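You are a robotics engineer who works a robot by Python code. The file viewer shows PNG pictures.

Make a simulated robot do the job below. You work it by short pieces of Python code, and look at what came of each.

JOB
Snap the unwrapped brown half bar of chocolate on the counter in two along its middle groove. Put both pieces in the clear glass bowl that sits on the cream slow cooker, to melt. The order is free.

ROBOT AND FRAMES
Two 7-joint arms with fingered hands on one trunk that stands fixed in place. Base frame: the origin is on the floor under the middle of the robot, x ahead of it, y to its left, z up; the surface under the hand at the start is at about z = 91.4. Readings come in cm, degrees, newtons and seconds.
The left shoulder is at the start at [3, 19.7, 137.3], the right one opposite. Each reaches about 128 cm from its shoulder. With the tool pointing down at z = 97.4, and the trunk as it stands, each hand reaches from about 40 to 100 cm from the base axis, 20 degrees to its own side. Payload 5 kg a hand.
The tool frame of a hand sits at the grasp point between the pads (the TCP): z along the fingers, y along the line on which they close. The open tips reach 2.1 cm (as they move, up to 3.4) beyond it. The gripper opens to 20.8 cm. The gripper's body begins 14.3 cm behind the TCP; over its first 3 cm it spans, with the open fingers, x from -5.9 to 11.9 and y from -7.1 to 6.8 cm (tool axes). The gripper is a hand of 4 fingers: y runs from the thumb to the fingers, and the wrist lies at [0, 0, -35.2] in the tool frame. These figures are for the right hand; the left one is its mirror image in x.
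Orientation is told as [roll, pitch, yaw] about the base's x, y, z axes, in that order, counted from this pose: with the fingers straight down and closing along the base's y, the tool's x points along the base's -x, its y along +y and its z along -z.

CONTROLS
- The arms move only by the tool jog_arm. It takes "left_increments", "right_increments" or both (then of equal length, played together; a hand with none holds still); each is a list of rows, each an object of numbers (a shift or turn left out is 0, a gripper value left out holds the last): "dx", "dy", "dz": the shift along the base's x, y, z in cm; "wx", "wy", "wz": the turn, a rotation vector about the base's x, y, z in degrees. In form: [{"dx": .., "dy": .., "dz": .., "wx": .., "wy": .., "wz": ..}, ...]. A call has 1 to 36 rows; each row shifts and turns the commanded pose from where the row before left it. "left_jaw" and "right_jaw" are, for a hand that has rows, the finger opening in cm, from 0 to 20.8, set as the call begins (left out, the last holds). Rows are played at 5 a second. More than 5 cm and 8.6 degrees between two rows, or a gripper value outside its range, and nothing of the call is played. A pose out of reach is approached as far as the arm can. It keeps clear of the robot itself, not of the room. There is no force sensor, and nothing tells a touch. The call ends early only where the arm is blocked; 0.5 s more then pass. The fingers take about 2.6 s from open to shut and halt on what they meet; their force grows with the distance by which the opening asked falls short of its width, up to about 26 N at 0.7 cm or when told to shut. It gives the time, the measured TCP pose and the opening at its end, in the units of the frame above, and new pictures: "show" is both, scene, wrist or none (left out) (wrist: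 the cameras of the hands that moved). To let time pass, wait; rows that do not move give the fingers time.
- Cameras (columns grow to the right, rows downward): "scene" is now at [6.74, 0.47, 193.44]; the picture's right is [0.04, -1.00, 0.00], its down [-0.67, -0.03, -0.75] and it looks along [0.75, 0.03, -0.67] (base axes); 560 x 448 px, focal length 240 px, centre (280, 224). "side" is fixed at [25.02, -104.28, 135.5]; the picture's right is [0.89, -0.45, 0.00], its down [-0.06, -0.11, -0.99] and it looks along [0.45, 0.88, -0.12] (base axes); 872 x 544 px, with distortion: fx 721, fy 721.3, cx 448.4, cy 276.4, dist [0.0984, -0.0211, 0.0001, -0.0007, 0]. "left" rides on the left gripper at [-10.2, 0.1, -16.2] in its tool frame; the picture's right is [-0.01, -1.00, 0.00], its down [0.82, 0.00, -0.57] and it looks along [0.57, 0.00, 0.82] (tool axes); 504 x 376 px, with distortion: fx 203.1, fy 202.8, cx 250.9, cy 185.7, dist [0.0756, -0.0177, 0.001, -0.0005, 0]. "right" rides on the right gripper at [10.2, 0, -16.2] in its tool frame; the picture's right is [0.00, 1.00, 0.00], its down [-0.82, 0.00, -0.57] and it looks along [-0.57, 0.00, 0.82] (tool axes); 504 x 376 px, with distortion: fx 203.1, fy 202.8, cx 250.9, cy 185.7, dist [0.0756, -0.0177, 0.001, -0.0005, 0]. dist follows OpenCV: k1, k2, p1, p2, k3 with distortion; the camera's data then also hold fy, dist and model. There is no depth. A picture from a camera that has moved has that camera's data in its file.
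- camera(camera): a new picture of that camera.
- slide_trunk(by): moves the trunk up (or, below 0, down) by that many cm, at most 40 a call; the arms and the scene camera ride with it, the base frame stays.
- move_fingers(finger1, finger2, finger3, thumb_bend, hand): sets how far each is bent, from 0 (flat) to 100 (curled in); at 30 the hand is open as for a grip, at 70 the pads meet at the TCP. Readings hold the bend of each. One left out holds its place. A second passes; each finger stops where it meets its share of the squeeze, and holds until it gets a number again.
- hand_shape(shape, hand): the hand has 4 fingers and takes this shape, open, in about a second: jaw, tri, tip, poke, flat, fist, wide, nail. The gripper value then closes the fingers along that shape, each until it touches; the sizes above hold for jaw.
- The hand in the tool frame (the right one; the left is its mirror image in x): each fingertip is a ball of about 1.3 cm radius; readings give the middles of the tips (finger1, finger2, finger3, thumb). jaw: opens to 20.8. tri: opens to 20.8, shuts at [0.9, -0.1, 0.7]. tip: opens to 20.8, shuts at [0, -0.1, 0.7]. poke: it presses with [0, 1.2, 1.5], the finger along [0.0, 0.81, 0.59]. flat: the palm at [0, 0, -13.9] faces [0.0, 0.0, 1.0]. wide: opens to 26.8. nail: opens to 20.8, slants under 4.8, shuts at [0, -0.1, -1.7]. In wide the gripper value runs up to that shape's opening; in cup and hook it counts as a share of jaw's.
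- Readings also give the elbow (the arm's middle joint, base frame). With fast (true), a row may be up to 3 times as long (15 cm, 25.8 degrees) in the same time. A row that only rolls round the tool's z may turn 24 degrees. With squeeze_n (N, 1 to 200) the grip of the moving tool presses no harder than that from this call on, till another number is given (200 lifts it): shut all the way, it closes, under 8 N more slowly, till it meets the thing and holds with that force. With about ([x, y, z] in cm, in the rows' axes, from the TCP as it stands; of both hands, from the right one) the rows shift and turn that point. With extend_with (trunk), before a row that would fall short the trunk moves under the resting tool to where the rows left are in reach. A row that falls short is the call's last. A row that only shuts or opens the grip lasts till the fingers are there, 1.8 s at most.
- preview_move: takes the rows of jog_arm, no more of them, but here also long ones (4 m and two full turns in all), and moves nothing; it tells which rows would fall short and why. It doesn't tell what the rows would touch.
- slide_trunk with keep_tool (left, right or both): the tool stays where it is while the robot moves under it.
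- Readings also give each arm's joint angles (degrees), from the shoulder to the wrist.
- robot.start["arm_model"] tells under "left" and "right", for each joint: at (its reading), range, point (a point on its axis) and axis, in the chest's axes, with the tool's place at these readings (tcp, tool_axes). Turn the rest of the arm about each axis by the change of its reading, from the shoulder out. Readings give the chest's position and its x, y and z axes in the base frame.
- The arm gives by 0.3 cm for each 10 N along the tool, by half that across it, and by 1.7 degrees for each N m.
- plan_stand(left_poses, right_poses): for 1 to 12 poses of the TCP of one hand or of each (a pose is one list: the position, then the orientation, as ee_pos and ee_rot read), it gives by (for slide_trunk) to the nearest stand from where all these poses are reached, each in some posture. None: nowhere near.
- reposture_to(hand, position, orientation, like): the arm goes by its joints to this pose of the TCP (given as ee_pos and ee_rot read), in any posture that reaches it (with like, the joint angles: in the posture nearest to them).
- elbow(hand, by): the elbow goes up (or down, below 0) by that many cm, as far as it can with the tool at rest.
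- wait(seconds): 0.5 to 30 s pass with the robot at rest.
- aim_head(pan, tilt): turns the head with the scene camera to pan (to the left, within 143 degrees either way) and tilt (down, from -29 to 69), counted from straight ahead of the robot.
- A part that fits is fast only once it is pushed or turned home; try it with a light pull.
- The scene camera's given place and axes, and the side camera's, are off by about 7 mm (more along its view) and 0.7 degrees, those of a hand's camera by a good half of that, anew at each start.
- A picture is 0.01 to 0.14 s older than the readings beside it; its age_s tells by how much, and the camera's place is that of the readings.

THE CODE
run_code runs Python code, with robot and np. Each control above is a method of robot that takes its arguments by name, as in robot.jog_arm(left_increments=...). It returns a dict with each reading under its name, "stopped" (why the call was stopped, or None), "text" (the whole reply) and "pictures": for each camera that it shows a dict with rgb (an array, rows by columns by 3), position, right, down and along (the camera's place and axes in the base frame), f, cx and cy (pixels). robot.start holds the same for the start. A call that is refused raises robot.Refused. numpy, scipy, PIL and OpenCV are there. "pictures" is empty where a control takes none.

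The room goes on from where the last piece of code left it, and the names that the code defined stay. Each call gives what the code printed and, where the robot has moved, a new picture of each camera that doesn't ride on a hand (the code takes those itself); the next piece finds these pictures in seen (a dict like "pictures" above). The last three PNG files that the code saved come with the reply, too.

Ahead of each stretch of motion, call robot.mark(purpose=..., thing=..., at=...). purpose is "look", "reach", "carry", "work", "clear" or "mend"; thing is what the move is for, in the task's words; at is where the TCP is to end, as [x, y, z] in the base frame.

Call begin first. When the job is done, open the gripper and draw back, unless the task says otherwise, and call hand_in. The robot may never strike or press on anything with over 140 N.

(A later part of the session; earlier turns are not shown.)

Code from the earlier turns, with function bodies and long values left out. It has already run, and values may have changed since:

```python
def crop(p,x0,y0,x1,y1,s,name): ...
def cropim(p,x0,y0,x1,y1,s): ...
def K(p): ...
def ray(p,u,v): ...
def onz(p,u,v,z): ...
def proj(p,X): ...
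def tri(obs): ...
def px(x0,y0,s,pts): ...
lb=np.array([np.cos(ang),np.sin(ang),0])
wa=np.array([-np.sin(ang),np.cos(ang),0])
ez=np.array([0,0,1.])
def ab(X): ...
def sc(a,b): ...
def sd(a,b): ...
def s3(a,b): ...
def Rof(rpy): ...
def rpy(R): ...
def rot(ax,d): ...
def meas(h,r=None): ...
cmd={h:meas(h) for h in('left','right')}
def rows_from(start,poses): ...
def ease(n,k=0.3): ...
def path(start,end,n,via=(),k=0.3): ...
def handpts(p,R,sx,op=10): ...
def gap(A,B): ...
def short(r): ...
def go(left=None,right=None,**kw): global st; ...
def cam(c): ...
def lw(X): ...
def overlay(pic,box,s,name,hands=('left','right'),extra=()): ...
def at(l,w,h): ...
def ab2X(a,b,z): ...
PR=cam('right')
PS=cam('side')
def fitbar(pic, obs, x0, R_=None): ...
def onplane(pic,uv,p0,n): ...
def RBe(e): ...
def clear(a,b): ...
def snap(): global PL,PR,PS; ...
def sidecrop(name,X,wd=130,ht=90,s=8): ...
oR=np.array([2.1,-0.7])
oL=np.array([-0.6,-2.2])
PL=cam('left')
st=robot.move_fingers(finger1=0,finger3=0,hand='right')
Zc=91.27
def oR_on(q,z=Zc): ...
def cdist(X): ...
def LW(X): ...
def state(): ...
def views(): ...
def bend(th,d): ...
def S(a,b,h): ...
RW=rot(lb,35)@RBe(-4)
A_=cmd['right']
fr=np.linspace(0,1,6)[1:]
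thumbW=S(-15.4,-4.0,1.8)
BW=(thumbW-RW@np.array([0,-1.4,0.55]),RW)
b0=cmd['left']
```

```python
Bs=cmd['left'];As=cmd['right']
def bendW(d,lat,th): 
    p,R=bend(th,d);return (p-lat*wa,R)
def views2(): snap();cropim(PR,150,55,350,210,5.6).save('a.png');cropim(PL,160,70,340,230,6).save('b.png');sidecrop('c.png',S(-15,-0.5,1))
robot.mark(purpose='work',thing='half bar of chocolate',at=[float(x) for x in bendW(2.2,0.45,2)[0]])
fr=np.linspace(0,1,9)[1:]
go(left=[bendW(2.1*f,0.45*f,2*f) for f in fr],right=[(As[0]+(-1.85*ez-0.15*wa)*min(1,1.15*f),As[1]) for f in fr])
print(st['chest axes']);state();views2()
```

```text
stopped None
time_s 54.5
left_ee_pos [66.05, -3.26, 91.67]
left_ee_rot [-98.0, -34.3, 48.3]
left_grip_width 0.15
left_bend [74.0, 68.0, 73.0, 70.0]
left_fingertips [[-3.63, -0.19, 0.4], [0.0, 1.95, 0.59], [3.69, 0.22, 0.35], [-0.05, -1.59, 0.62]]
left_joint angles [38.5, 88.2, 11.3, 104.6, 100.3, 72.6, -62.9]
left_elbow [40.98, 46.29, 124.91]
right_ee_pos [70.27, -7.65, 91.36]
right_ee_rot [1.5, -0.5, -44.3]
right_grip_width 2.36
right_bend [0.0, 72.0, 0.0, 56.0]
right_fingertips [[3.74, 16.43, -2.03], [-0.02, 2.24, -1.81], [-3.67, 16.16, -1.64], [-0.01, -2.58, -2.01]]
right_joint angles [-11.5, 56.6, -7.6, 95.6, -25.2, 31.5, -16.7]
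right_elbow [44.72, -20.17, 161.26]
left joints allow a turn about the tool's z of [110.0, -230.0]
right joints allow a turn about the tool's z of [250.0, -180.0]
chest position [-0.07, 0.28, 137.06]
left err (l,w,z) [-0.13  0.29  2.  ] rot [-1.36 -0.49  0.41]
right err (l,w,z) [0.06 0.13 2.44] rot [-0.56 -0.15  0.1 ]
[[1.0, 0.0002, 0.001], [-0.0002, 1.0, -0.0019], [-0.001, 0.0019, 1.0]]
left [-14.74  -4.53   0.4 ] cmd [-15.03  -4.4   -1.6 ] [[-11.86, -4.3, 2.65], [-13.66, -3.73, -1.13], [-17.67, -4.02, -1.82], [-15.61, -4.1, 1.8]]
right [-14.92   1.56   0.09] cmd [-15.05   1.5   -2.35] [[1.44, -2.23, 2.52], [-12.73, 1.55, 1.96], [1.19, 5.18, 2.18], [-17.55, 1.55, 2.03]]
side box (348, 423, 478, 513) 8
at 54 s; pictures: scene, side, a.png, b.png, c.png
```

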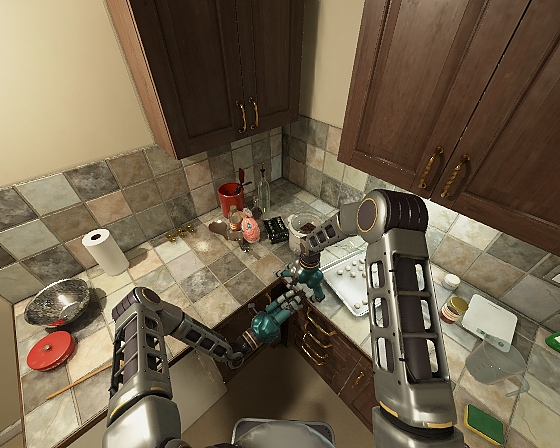

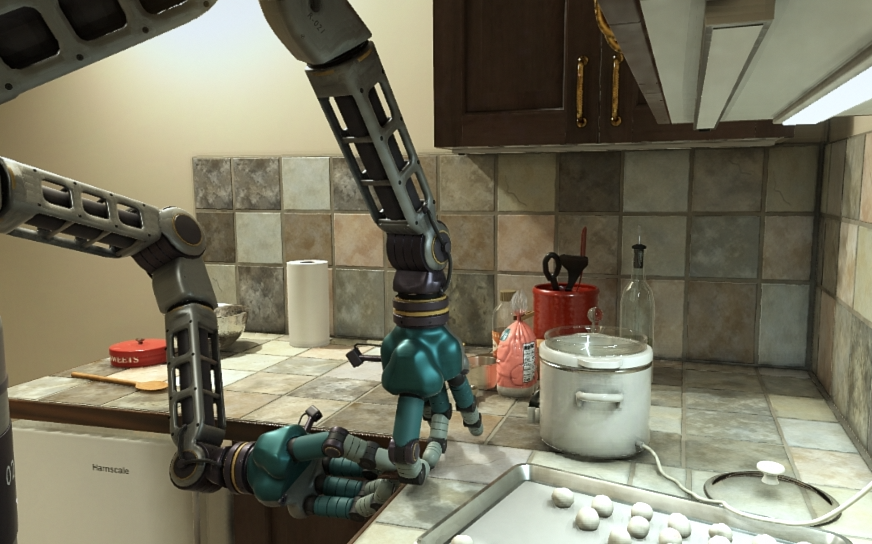

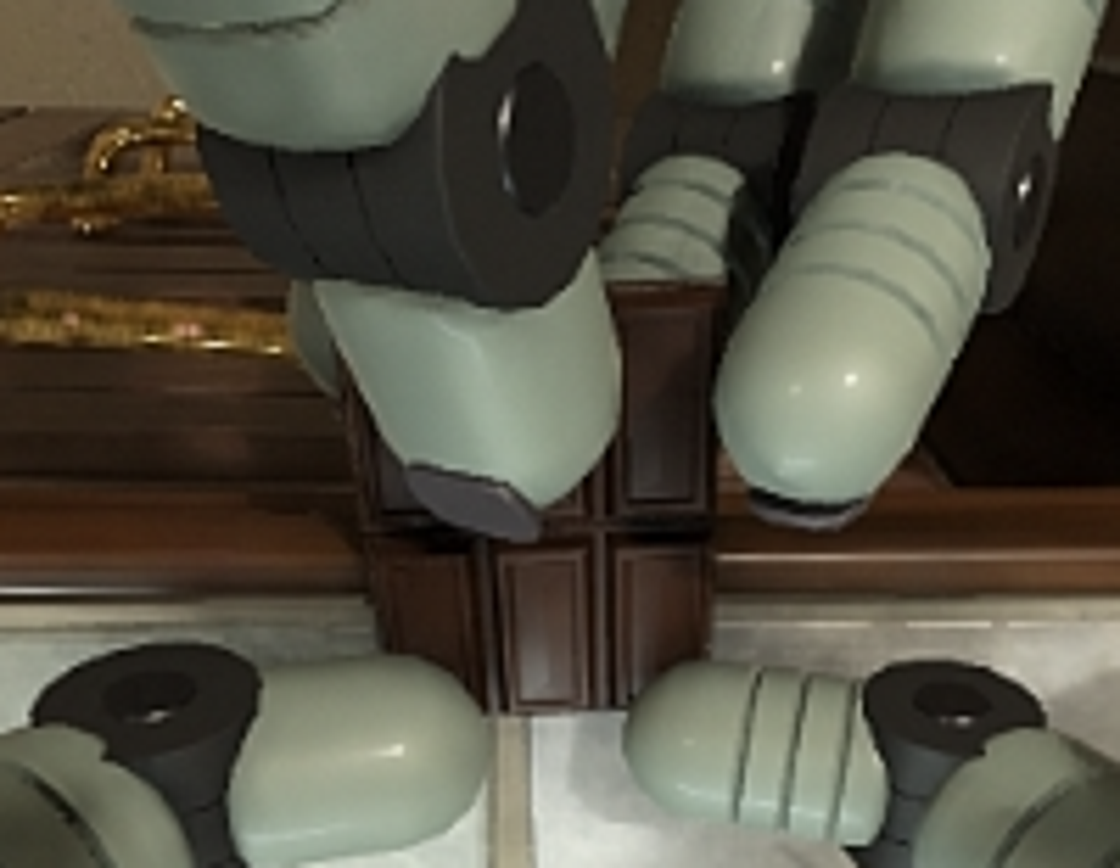

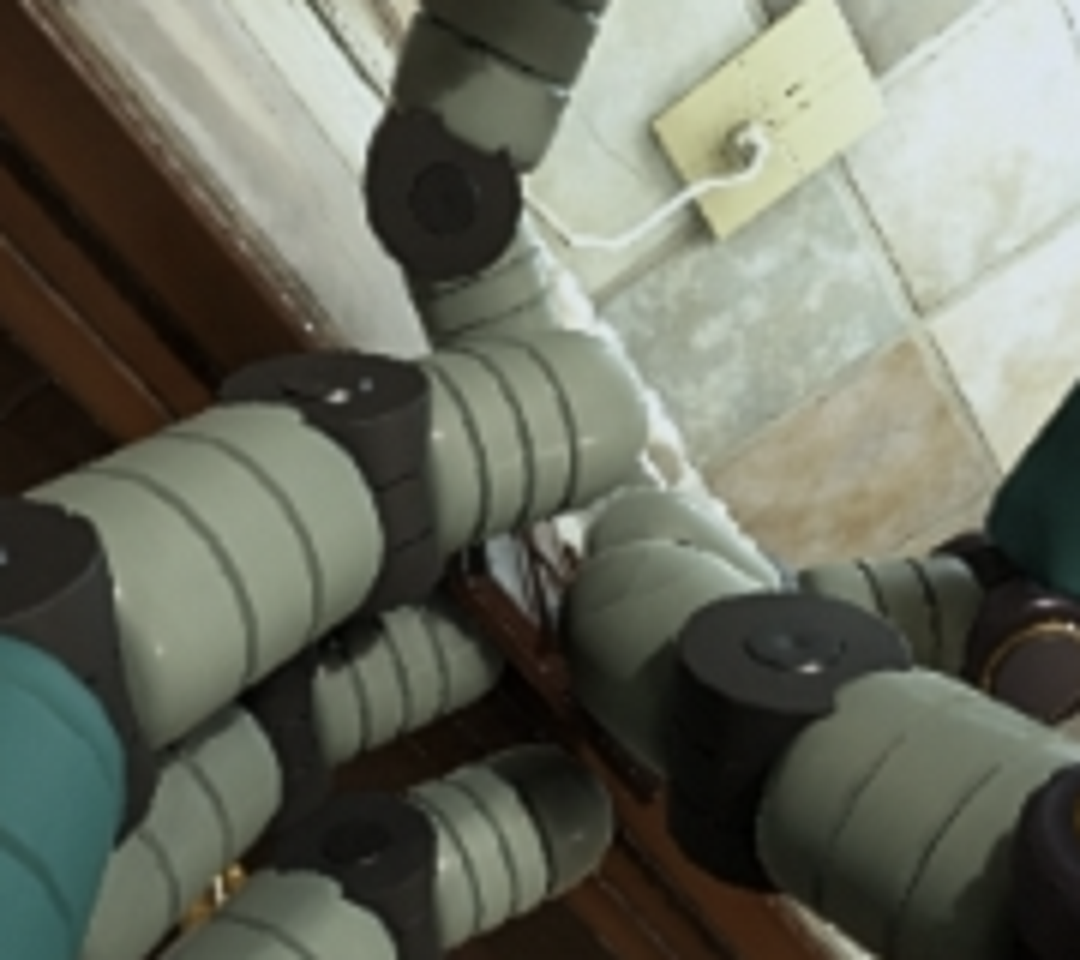

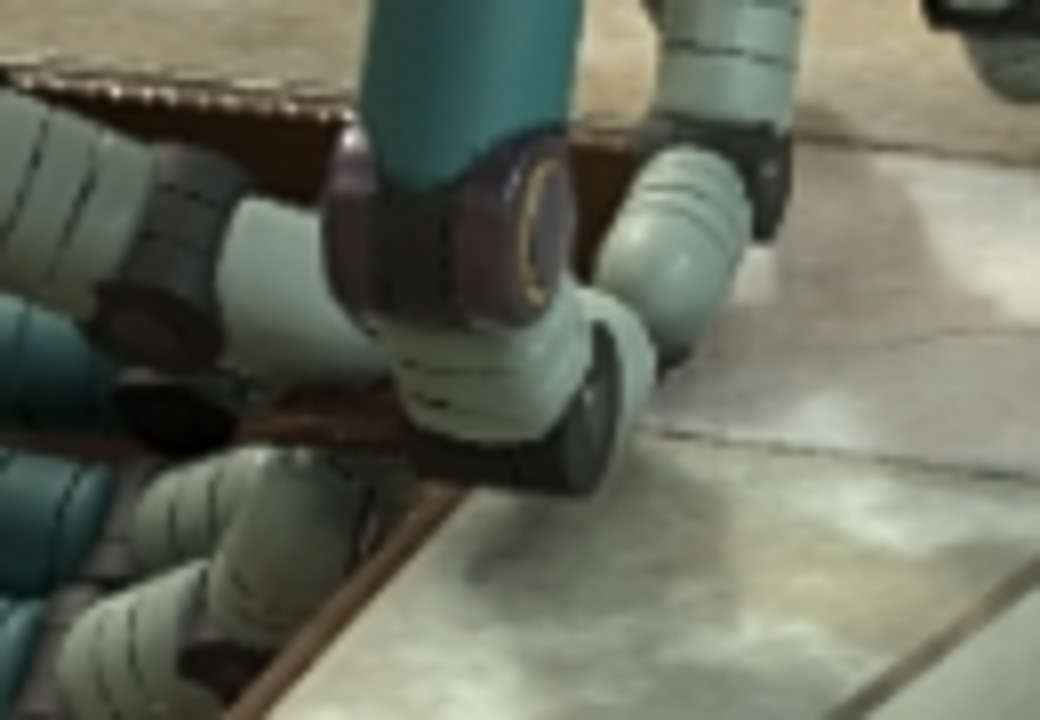

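```python
A_=cmd['right'];fr=np.linspace(0,1,5)[1:]
go(left=[bendW(2.1+0.8*f,0.45+0.25*f,2) for f in fr],right=[(A_[0]-0.65*ez*min(1,1.3*f),A_[1]) for f in fr])
print(st['chest axes']);state();views2()
```

```text
stopped None
time_s 55.8
left_ee_pos [66.02, -3.25, 91.23]
left_ee_rot [-98.8, -34.0, 49.1]
left_grip_width 0.19
left_bend [74.0, 70.0, 73.0, 69.0]
left_fingertips [[-3.63, -0.19, 0.4], [-0.01, 1.53, 0.55], [3.69, 0.22, 0.35], [0.02, -1.93, 0.68]]
left_joint angles [38.7, 89.1, 11.2, 103.6, 99.9, 73.1, -62.4]
left_elbow [40.93, 46.1, 123.89]
right_ee_pos [70.25, -7.52, 91.36]
right_ee_rot [1.9, -0.7, -44.4]
right_grip_width 2.05
right_bend [0.0, 72.0, 0.0, 58.0]
right_fingertips [[3.74, 16.43, -2.03], [0.06, 2.14, -1.71], [-3.67, 16.16, -1.64], [-0.01, -2.39, -2.01]]
right_joint angles [-11.4, 56.7, -7.6, 95.5, -25.3, 31.3, -16.7]
right_elbow [44.87, -20.28, 161.34]
left joints allow a turn about the tool's z of [110.0, -230.0]
right joints allow a turn about the tool's z of [260.0, -180.0]
chest position [-0.33, 0.26, 137.13]
left err (l,w,z) [-0.19  0.52  2.36] rot [-2.03 -0.79  0.76]
right err (l,w,z) [-0.05  0.21  3.09] rot [-0.42 -0.57  0.  ]
[[1.0, 0.0003, 0.0022], [-0.0003, 1.0, -0.0026], [-0.0022, 0.0026, 1.0]]
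left [-14.75  -4.56  -0.04] cmd [-15.28  -4.37  -2.4 ] [[-11.87, -4.37, 2.2], [-13.9, -3.83, -1.22], [-17.69, -4.0, -2.24], [-15.87, -4.11, 1.62]]
right [-14.84   1.45   0.09] cmd [-15.05   1.5   -3.  ] [[1.51, -2.32, 2.62], [-12.76, 1.37, 1.87], [1.25, 5.09, 2.31], [-17.3, 1.44, 2.02]]
side box (348, 423, 478, 513) 8
at 56 s; pictures: scene, side, a.png, b.png, c.png
```

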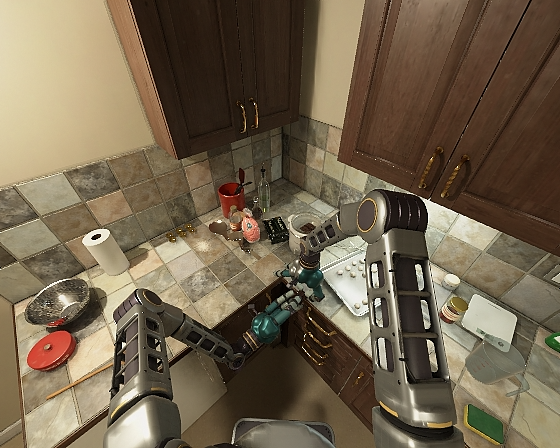

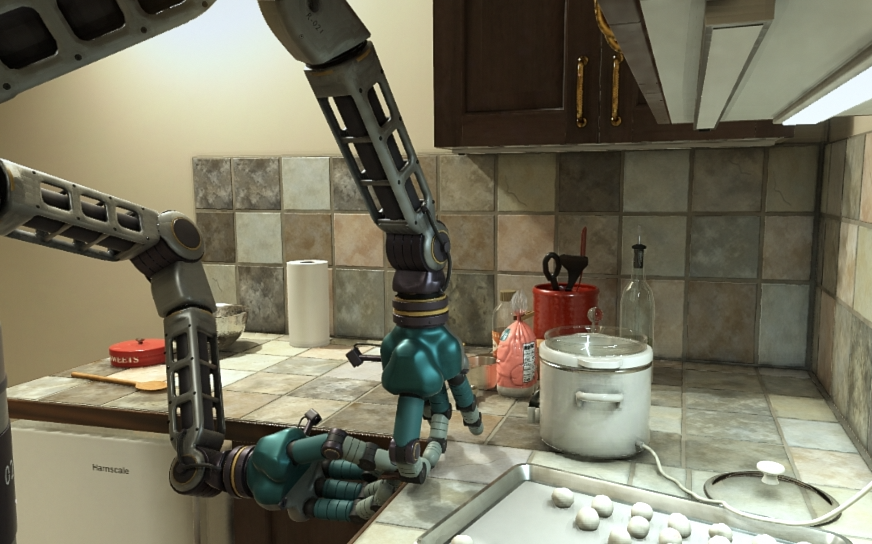

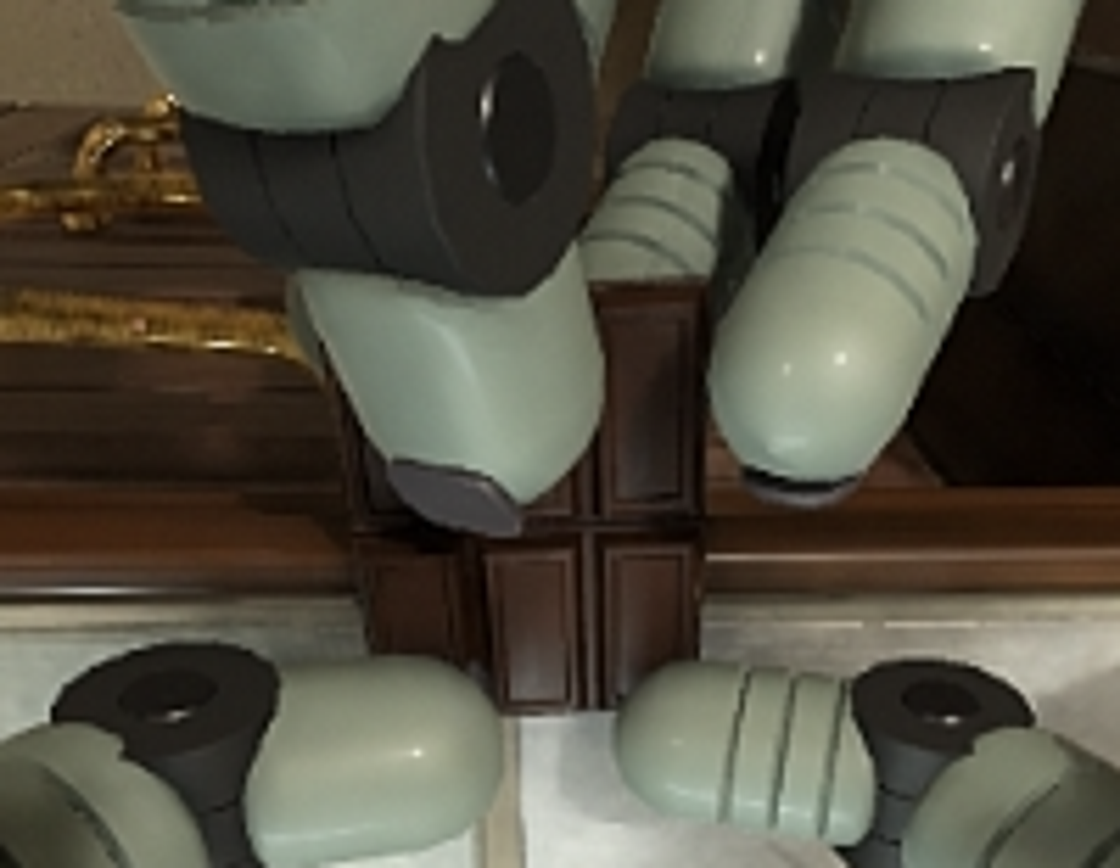

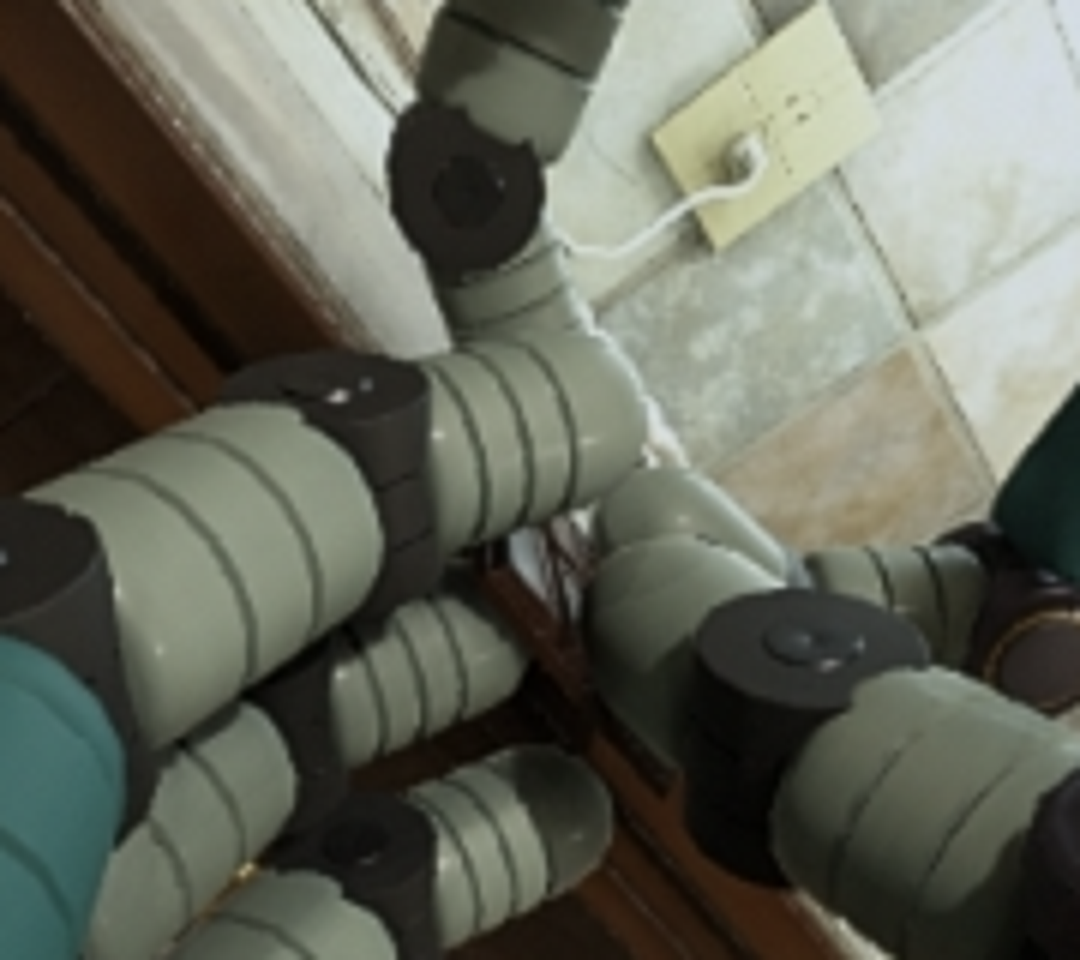

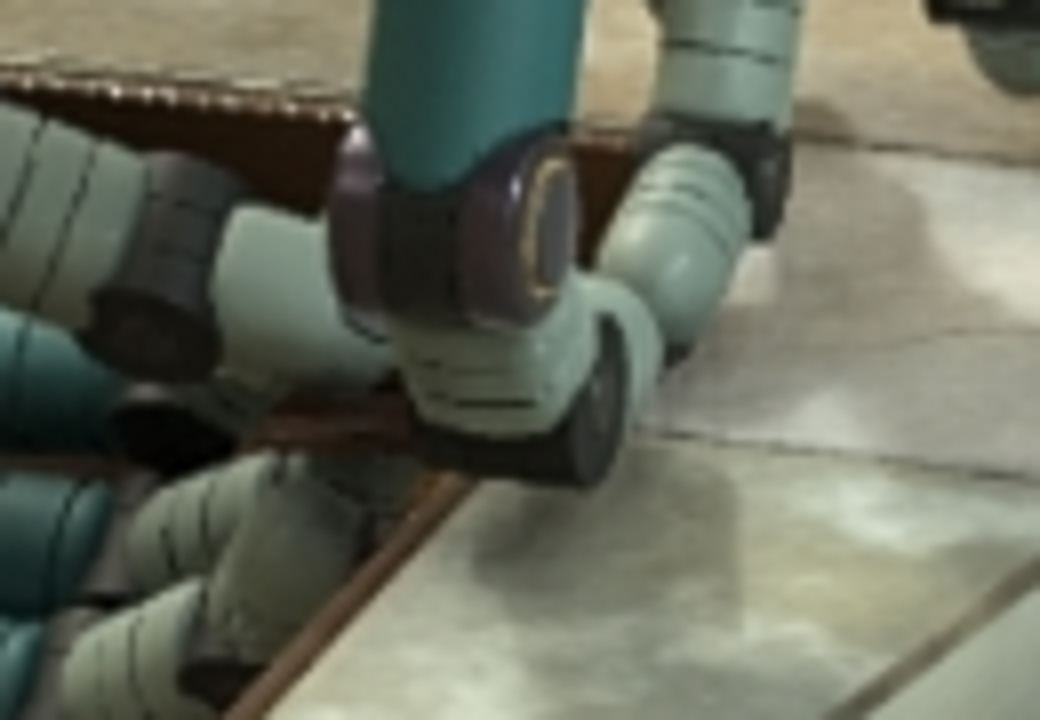

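```python
cropim(PS,365,455,440,500,15).save('a.png');cropim(PL,225,145,285,210,16).save('b.png');cropim(PR,200,95,290,195,11).save('c.png')
X,e=tri([(PR,*(np.array(px(150,55,5.6,[(706,281)])[0])+oR)),(PL,*(np.array(px(160,70,6,[(480,582)])[0])+oL))]);print('far outer corner',LW(X),e)
print('near outer corner',LW(onplane(PL,np.array(px(160,70,6,[(668,792)])[0])+oL,X-5.4*wa,wa)))
print('edge',[oR_on(q) for q in px(150,55,5.6,[(100,602),(900,595),(100,556),(900,553)])])
print('groove',[oR_on(q,Zc+0.1) for q in px(150,55,5.6,[(352,534),(704,524)])],'inner end',oR_on(px(150,55,5.6,[(560,713)])[0],Zc+0.2))
```

```text
far outer corner [-12.68  -4.96  -0.08] [0.01 0.01]
near outer corner [-18.08  -4.42   0.02]
edge [array([-22.01,  -0.22,  91.27]), array([-9.16, -0.07, 91.27]), array([-21.82,  -1.02,  91.27]), array([-9.29, -0.83, 91.27])]
groove [array([-17.92,  -1.39,  91.37]), array([-12.47,  -1.45,  91.37])] inner end [-14.72   1.97  91.47]
at 56 s; pictures: a.png, b.png, c.png
```

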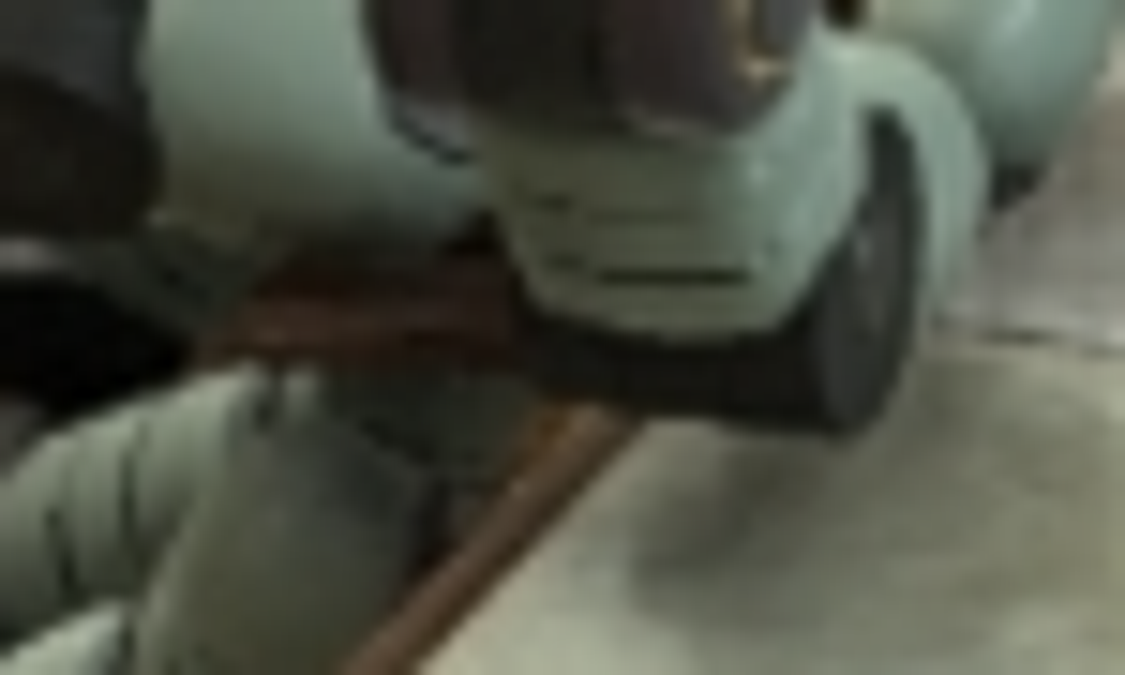

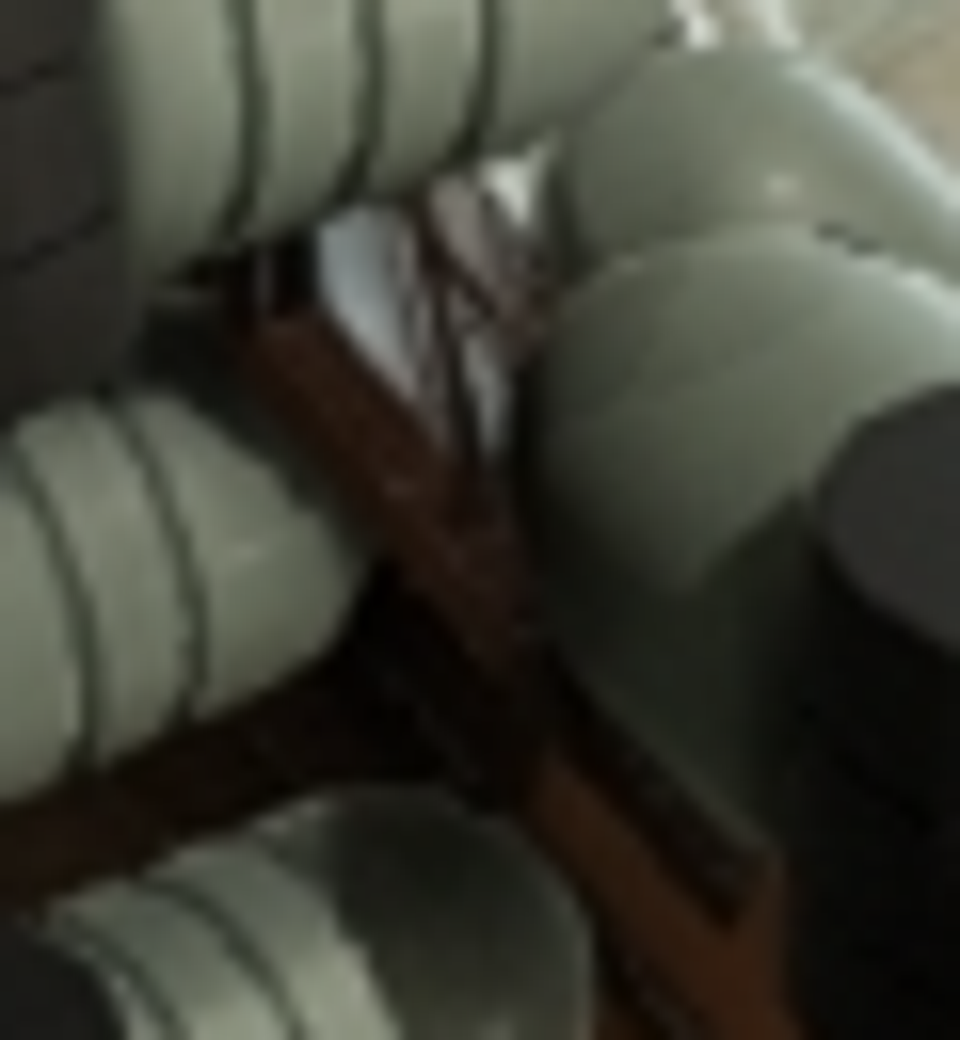

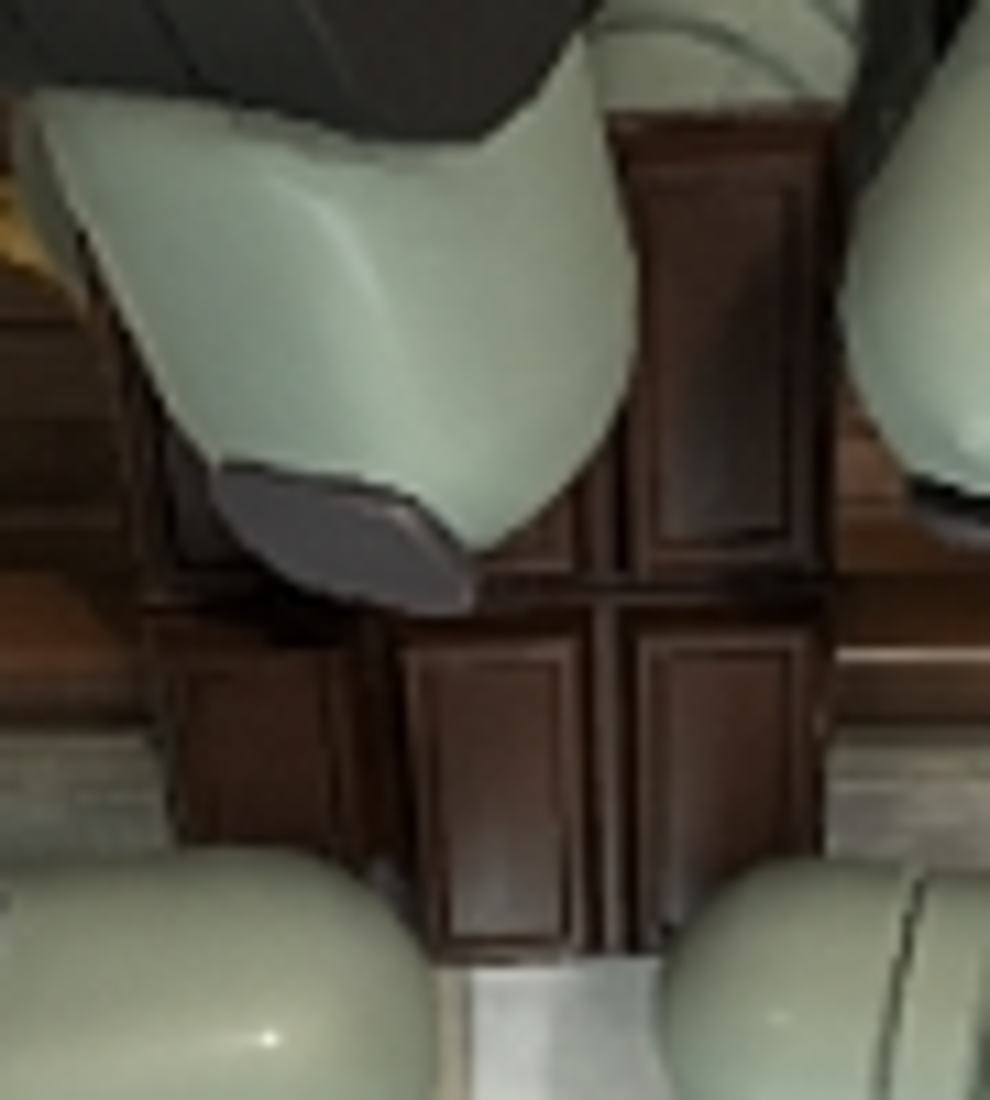

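```python
A_=cmd['right'];fr=np.linspace(0,1,5)[1:]
go(left=[bendW(2.9+0.8*f,0.7+0.45*f,2) for f in fr],right=[(A_[0]-0.55*ez*min(1,1.3*f),A_[1]) for f in fr])
print(st['chest axes']);state();views2()
```

```text
stopped stopped in row 2 (right hand): the arm was blocked; the commanded pose is now the measured one
time_s 56.6
left_ee_pos [66.12, -3.36, 91.65]
left_ee_rot [-99.3, -33.0, 49.2]
left_grip_width 0.12
left_bend [74.0, 68.0, 73.0, 70.0]
left_fingertips [[-3.63, -0.19, 0.4], [0.06, 1.87, 0.63], [3.69, 0.22, 0.35], [0.01, -1.49, 0.52]]
left_joint angles [39.2, 88.9, 11.6, 104.2, 99.3, 73.4, -62.0]
left_elbow [40.72, 46.38, 124.09]
right_ee_pos [70.72, -7.54, 91.95]
right_ee_rot [2.0, -0.8, -44.2]
right_grip_width 1.26
right_bend [0.0, 71.0, 0.0, 58.0]
right_fingertips [[3.74, 16.43, -2.03], [0.01, 2.14, -1.32], [-3.62, 16.19, -1.73], [0.02, -2.42, -1.71]]
right_joint angles [-11.9, 55.7, -7.6, 96.1, -25.3, 31.5, -16.5]
right_elbow [44.14, -20.38, 161.65]
left joints allow a turn about the tool's z of [110.0, -230.0]
right joints allow a turn about the tool's z of [250.0, -180.0]
chest position [0.31, 0.18, 137.01]
stopped in row 2 (right hand) the arm was blocked; the commanded pose is now the measured one
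left err (l,w,z) [-0.07  0.97  3.58] rot [-3.05 -0.45  0.6 ]
right err (l,w,z) [0.3  0.52 4.23] rot [-0.42 -0.71  0.2 ]
time_s: 56.6
left_ee_pos: [66.12, -3.36, 91.65]
left_ee_rot: [-99.3, -33.0, 49.2]
left_grip_width: 0.12
left_shape: jaw
left_bend: [74.0, 68.0, 73.0, 70.0]
left_fingertips: [[-3.63, -0.19, 0.4], [0.06, 1.87, 0.63], [3.69, 0.22, 0.35], [0.01, -1.49, 0.52]]
left_joint angles: [39.2, 88.9, 11.6, 104.2, 99.3, 73.4, -62.0]
left_elbow: [40.72, 46.38, 124.09]
right_ee_pos: [70.72, -7.54, 91.95]
right_ee_rot: [2.0, -0.8, -44.2]
right_grip_width: 1.26
right_shape: nail
right_bend: [0.0, 71.0, 0.0, 58.0]
right_fingertips: [[3.74, 16.43, -2.03], [0.01, 2.14, -1.32], [-3.62, 16.19, -1.73], [0.02, -2.42, -1.71]]
right_joint angles: [-11.9, 55.7, -7.6, 96.1, -25.3, 31.5, -16.5]
right_elbow: [44.14, -20.38, 161.65]
left joints allow a turn about the tool's z of: [110.0, -230.0]
right joints allow a turn about the tool's z of: [250.0, -180.0]
trunk travel left (down, up): [-22.5, 26.5]
chest position: [0.31, 0.18, 137.01]
chest axes: [[1.0, -0.0006, -0.0019], [0.0006, 1.0, -0.0012], [0.0019, 0.0012, 1.0]]
head pan, tilt: [2.5, 41.5]
stopped in row 2 (right hand): the arm was blocked; the commanded pose is now the measured one
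[[1.0, -0.0006, -0.0019], [0.0006, 1.0, -0.0012], [0.0019, 0.0012, 1.0]]
left [-14.76  -4.41   0.38] cmd [-15.73  -4.34  -3.2 ] [[-11.84, -4.23, 2.57], [-13.81, -3.55, -1.11], [-17.74, -3.84, -1.76], [-15.6, -4.09, 1.68]]
right [-14.53   1.8    0.68] cmd [-15.05   1.5   -3.55] [[1.81, -2.03, 3.23], [-12.44, 1.76, 2.07], [1.6, 5.33, 3.02], [-17.01, 1.77, 2.3]]
side box (348, 423, 478, 513) 8
at 57 s; pictures: scene, side, a.png, b.png, c.png
```

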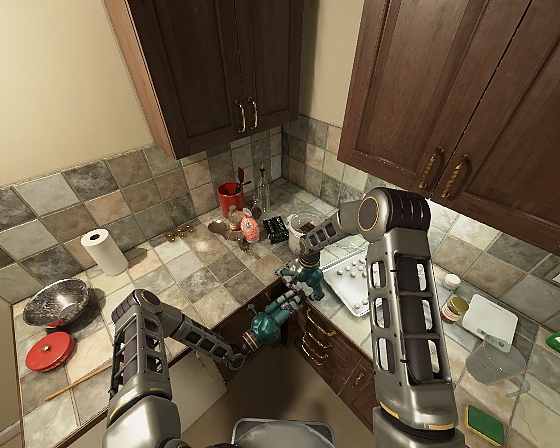

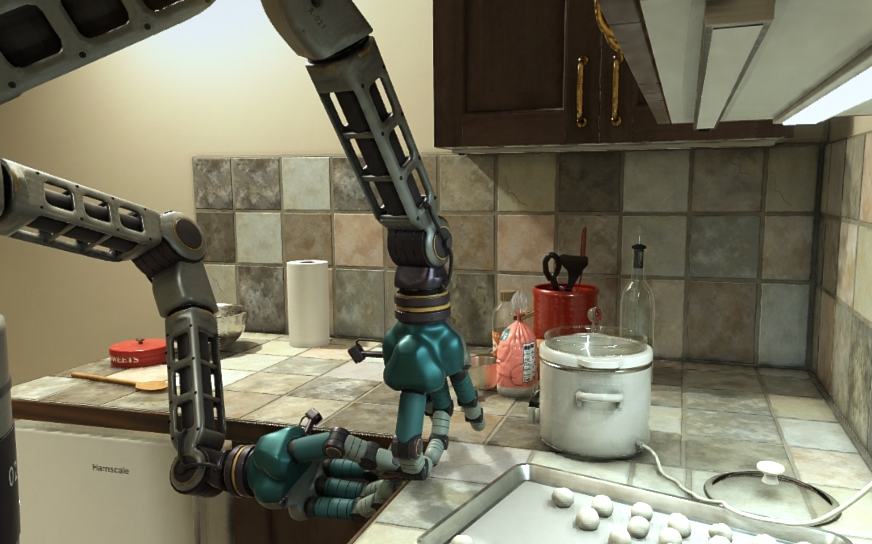

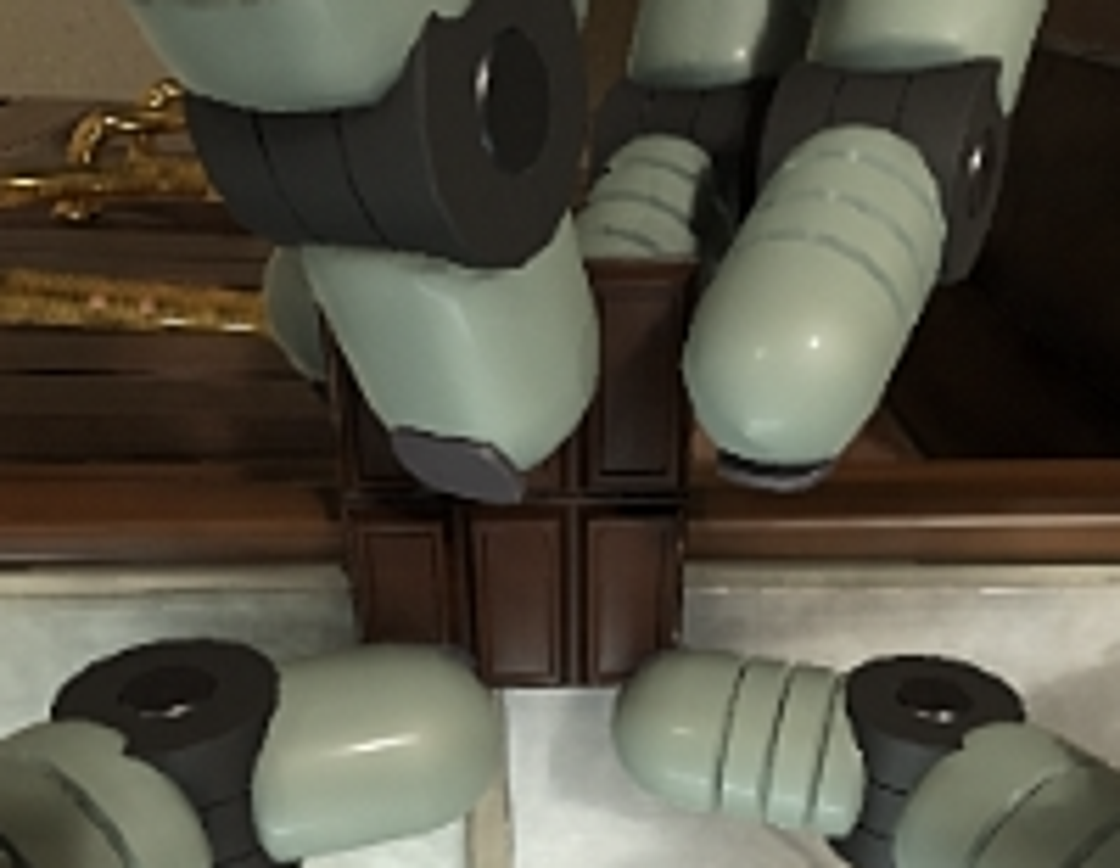

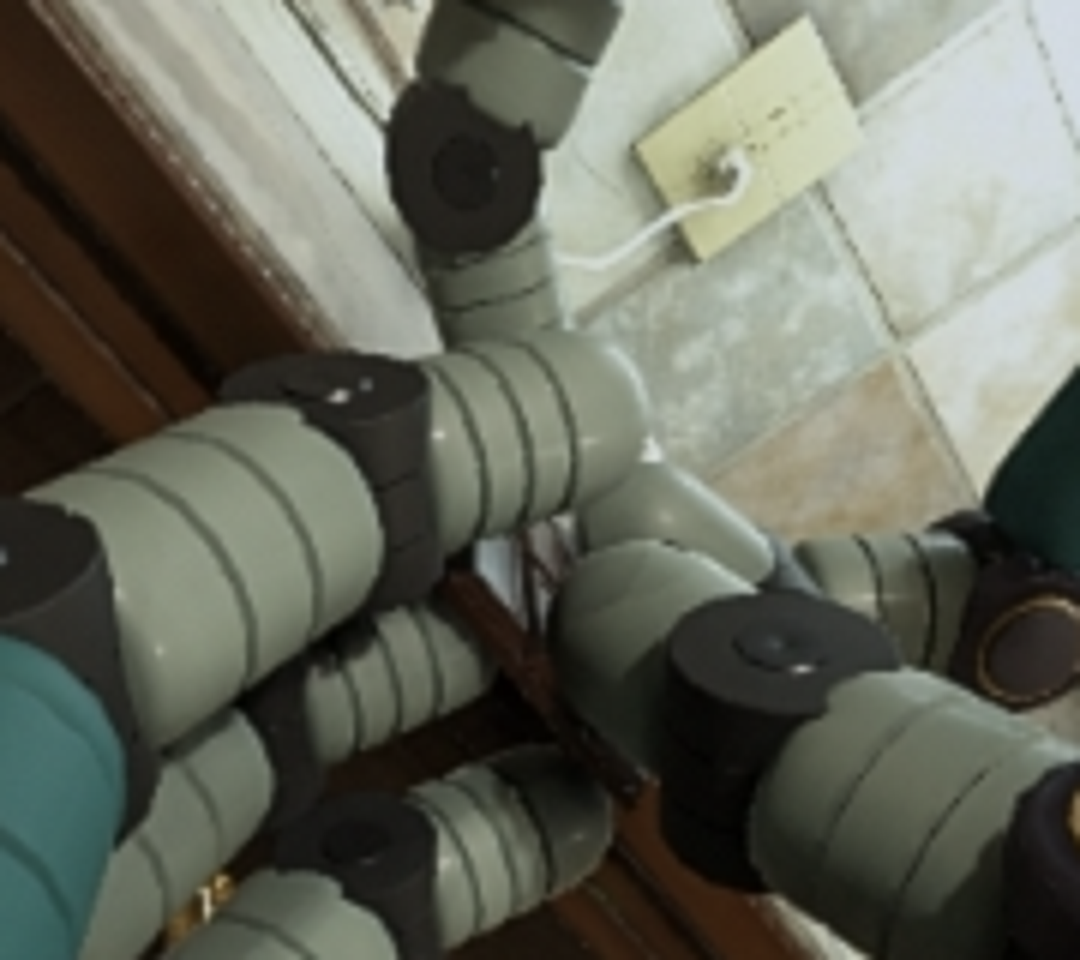

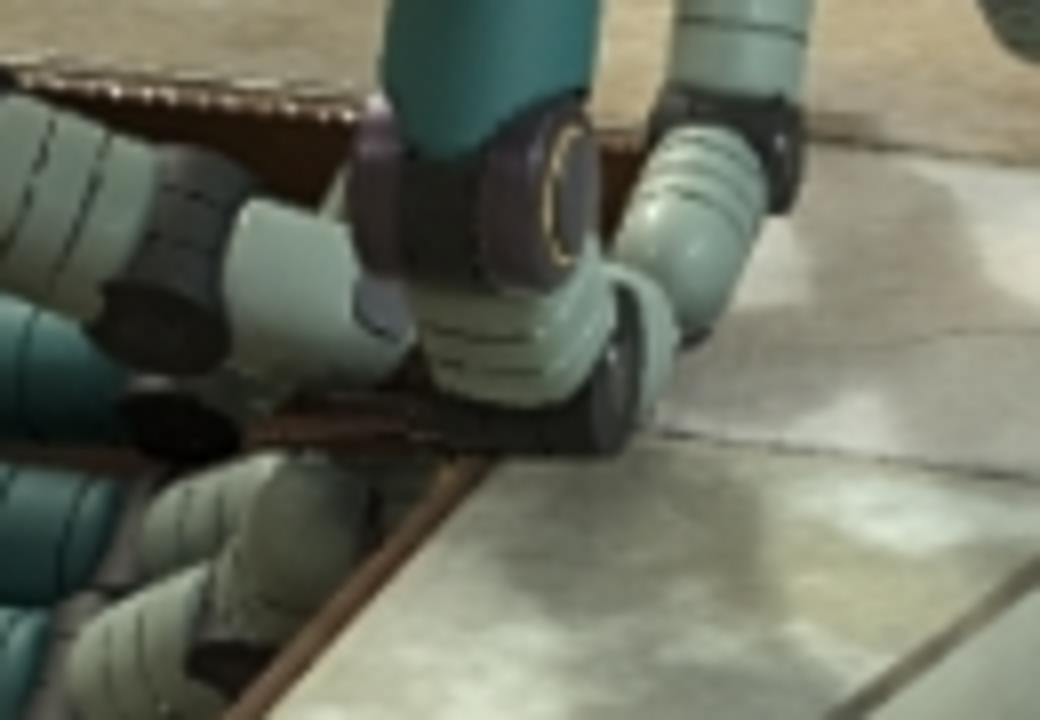

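```python
for h in('left','right'): cmd[h]=meas(h)
robot.mark(purpose='mend',thing='outer half of the chocolate bar',at=[float(x) for x in S(-16.4,-4.2,0.35)])
A_=cmd['right'];b0=cmd['left']
go(right=[(A_[0]+f*(-0.8*ez-0.15*lb),A_[1]) for f in(0.5,1)],left=[(b0[0]+f*0.3*ez,b0[1]) for f in(0.5,1)])
B5=(S(-16.4,-4.2,0.4),RBe(0))
go(left=[cmd['left']]+path(cmd['left'],B5,7,k=0.2),left_jaw=3.0)
state();views2()
```

```text
stopped None
time_s 57.8
left_ee_pos [66.21, -3.4, 91.86]
left_ee_rot [-99.1, -33.1, 49.1]
left_grip_width 0.13
left_bend [74.0, 68.0, 73.0, 70.0]
left_fingertips [[-3.63, -0.19, 0.4], [-0.02, 1.98, 0.54], [3.69, 0.22, 0.35], [0.05, -1.37, 0.51]]
left_joint angles [39.1, 88.7, 11.7, 104.5, 99.5, 73.3, -62.3]
left_elbow [40.68, 46.4, 124.42]
right_ee_pos [70.75, -7.61, 91.57]
right_ee_rot [1.7, -0.6, -44.3]
right_grip_width 2.12
right_bend [0.0, 72.0, 0.0, 57.0]
right_fingertips [[3.74, 16.43, -2.03], [-0.06, 2.21, -1.7], [-3.62, 16.19, -1.73], [-0.01, -2.43, -1.93]]
right_joint angles [-11.8, 56.3, -7.5, 95.4, -25.2, 31.8, -16.6]
right_elbow [44.65, -19.94, 161.65]
left joints allow a turn about the tool's z of [110.0, -230.0]
right joints allow a turn about the tool's z of [250.0, -180.0]
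chest position [0.31, 0.2, 136.93]
left err (l,w,z) [ 0.09  0.03 -0.09] rot [0.19 0.06 0.01]
right err (l,w,z) [ 0.22 -0.03  0.42] rot [-0.08  0.35 -0.1 ]
stopped None
time_s 61.3
left_ee_pos [65.25, -4.45, 91.03]
left_ee_rot [-89.4, -0.9, 45.2]
left_grip_width 3.01
left_bend [64.0, 64.0, 64.0, 64.0]
left_fingertips [[-3.71, 2.79, 0.95], [0.01, 2.86, 0.77], [3.71, 2.75, 0.86], [-0.09, -3.12, 0.56]]
left_joint angles [40.7, 85.7, 14.7, 112.1, 107.3, 65.0, -37.2]
left_elbow [40.35, 48.05, 126.39]
right_ee_pos [70.8, -7.57, 91.58]
right_ee_rot [1.7, -0.5, -44.2]
right_grip_width 2.14
right_bend [0.0, 71.0, 0.0, 57.0]
right_fingertips [[3.74, 16.43, -2.03], [-0.02, 2.25, -1.5], [-3.62, 16.19, -1.73], [0.02, -2.66, -1.91]]
right_joint angles [-11.7, 56.3, -7.5, 95.5, -25.2, 31.8, -16.7]
right_elbow [44.29, -20.1, 161.82]
left joints allow a turn about the tool's z of [170.0, -210.0]
chest position [0.45, -0.01, 137.09]
left err (l,w,z) [-0.07  0.25 -0.64] rot [ 1.06 -0.2  -0.4 ]
right err (l,w,z) [0.23 0.03 0.43] rot [-0.01  0.42 -0.  ]
left [-16.15  -4.27  -0.24] cmd [-16.4  -4.2   0.4] [[-12.4, -3.32, -2.98], [-16.12, -3.53, -3.11], [-19.82, -3.47, -3.06], [-16.11, -3.68, 2.87]]
right [-14.49   1.88   0.31] cmd [-14.53   1.65  -0.12] [[1.85, -1.94, 2.79], [-12.29, 1.88, 1.88], [1.65, 5.42, 2.55], [-17.21, 1.85, 2.14]]
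side box (348, 423, 478, 513) 8
at 61 s; pictures: scene, side, a.png, b.png, c.png
```

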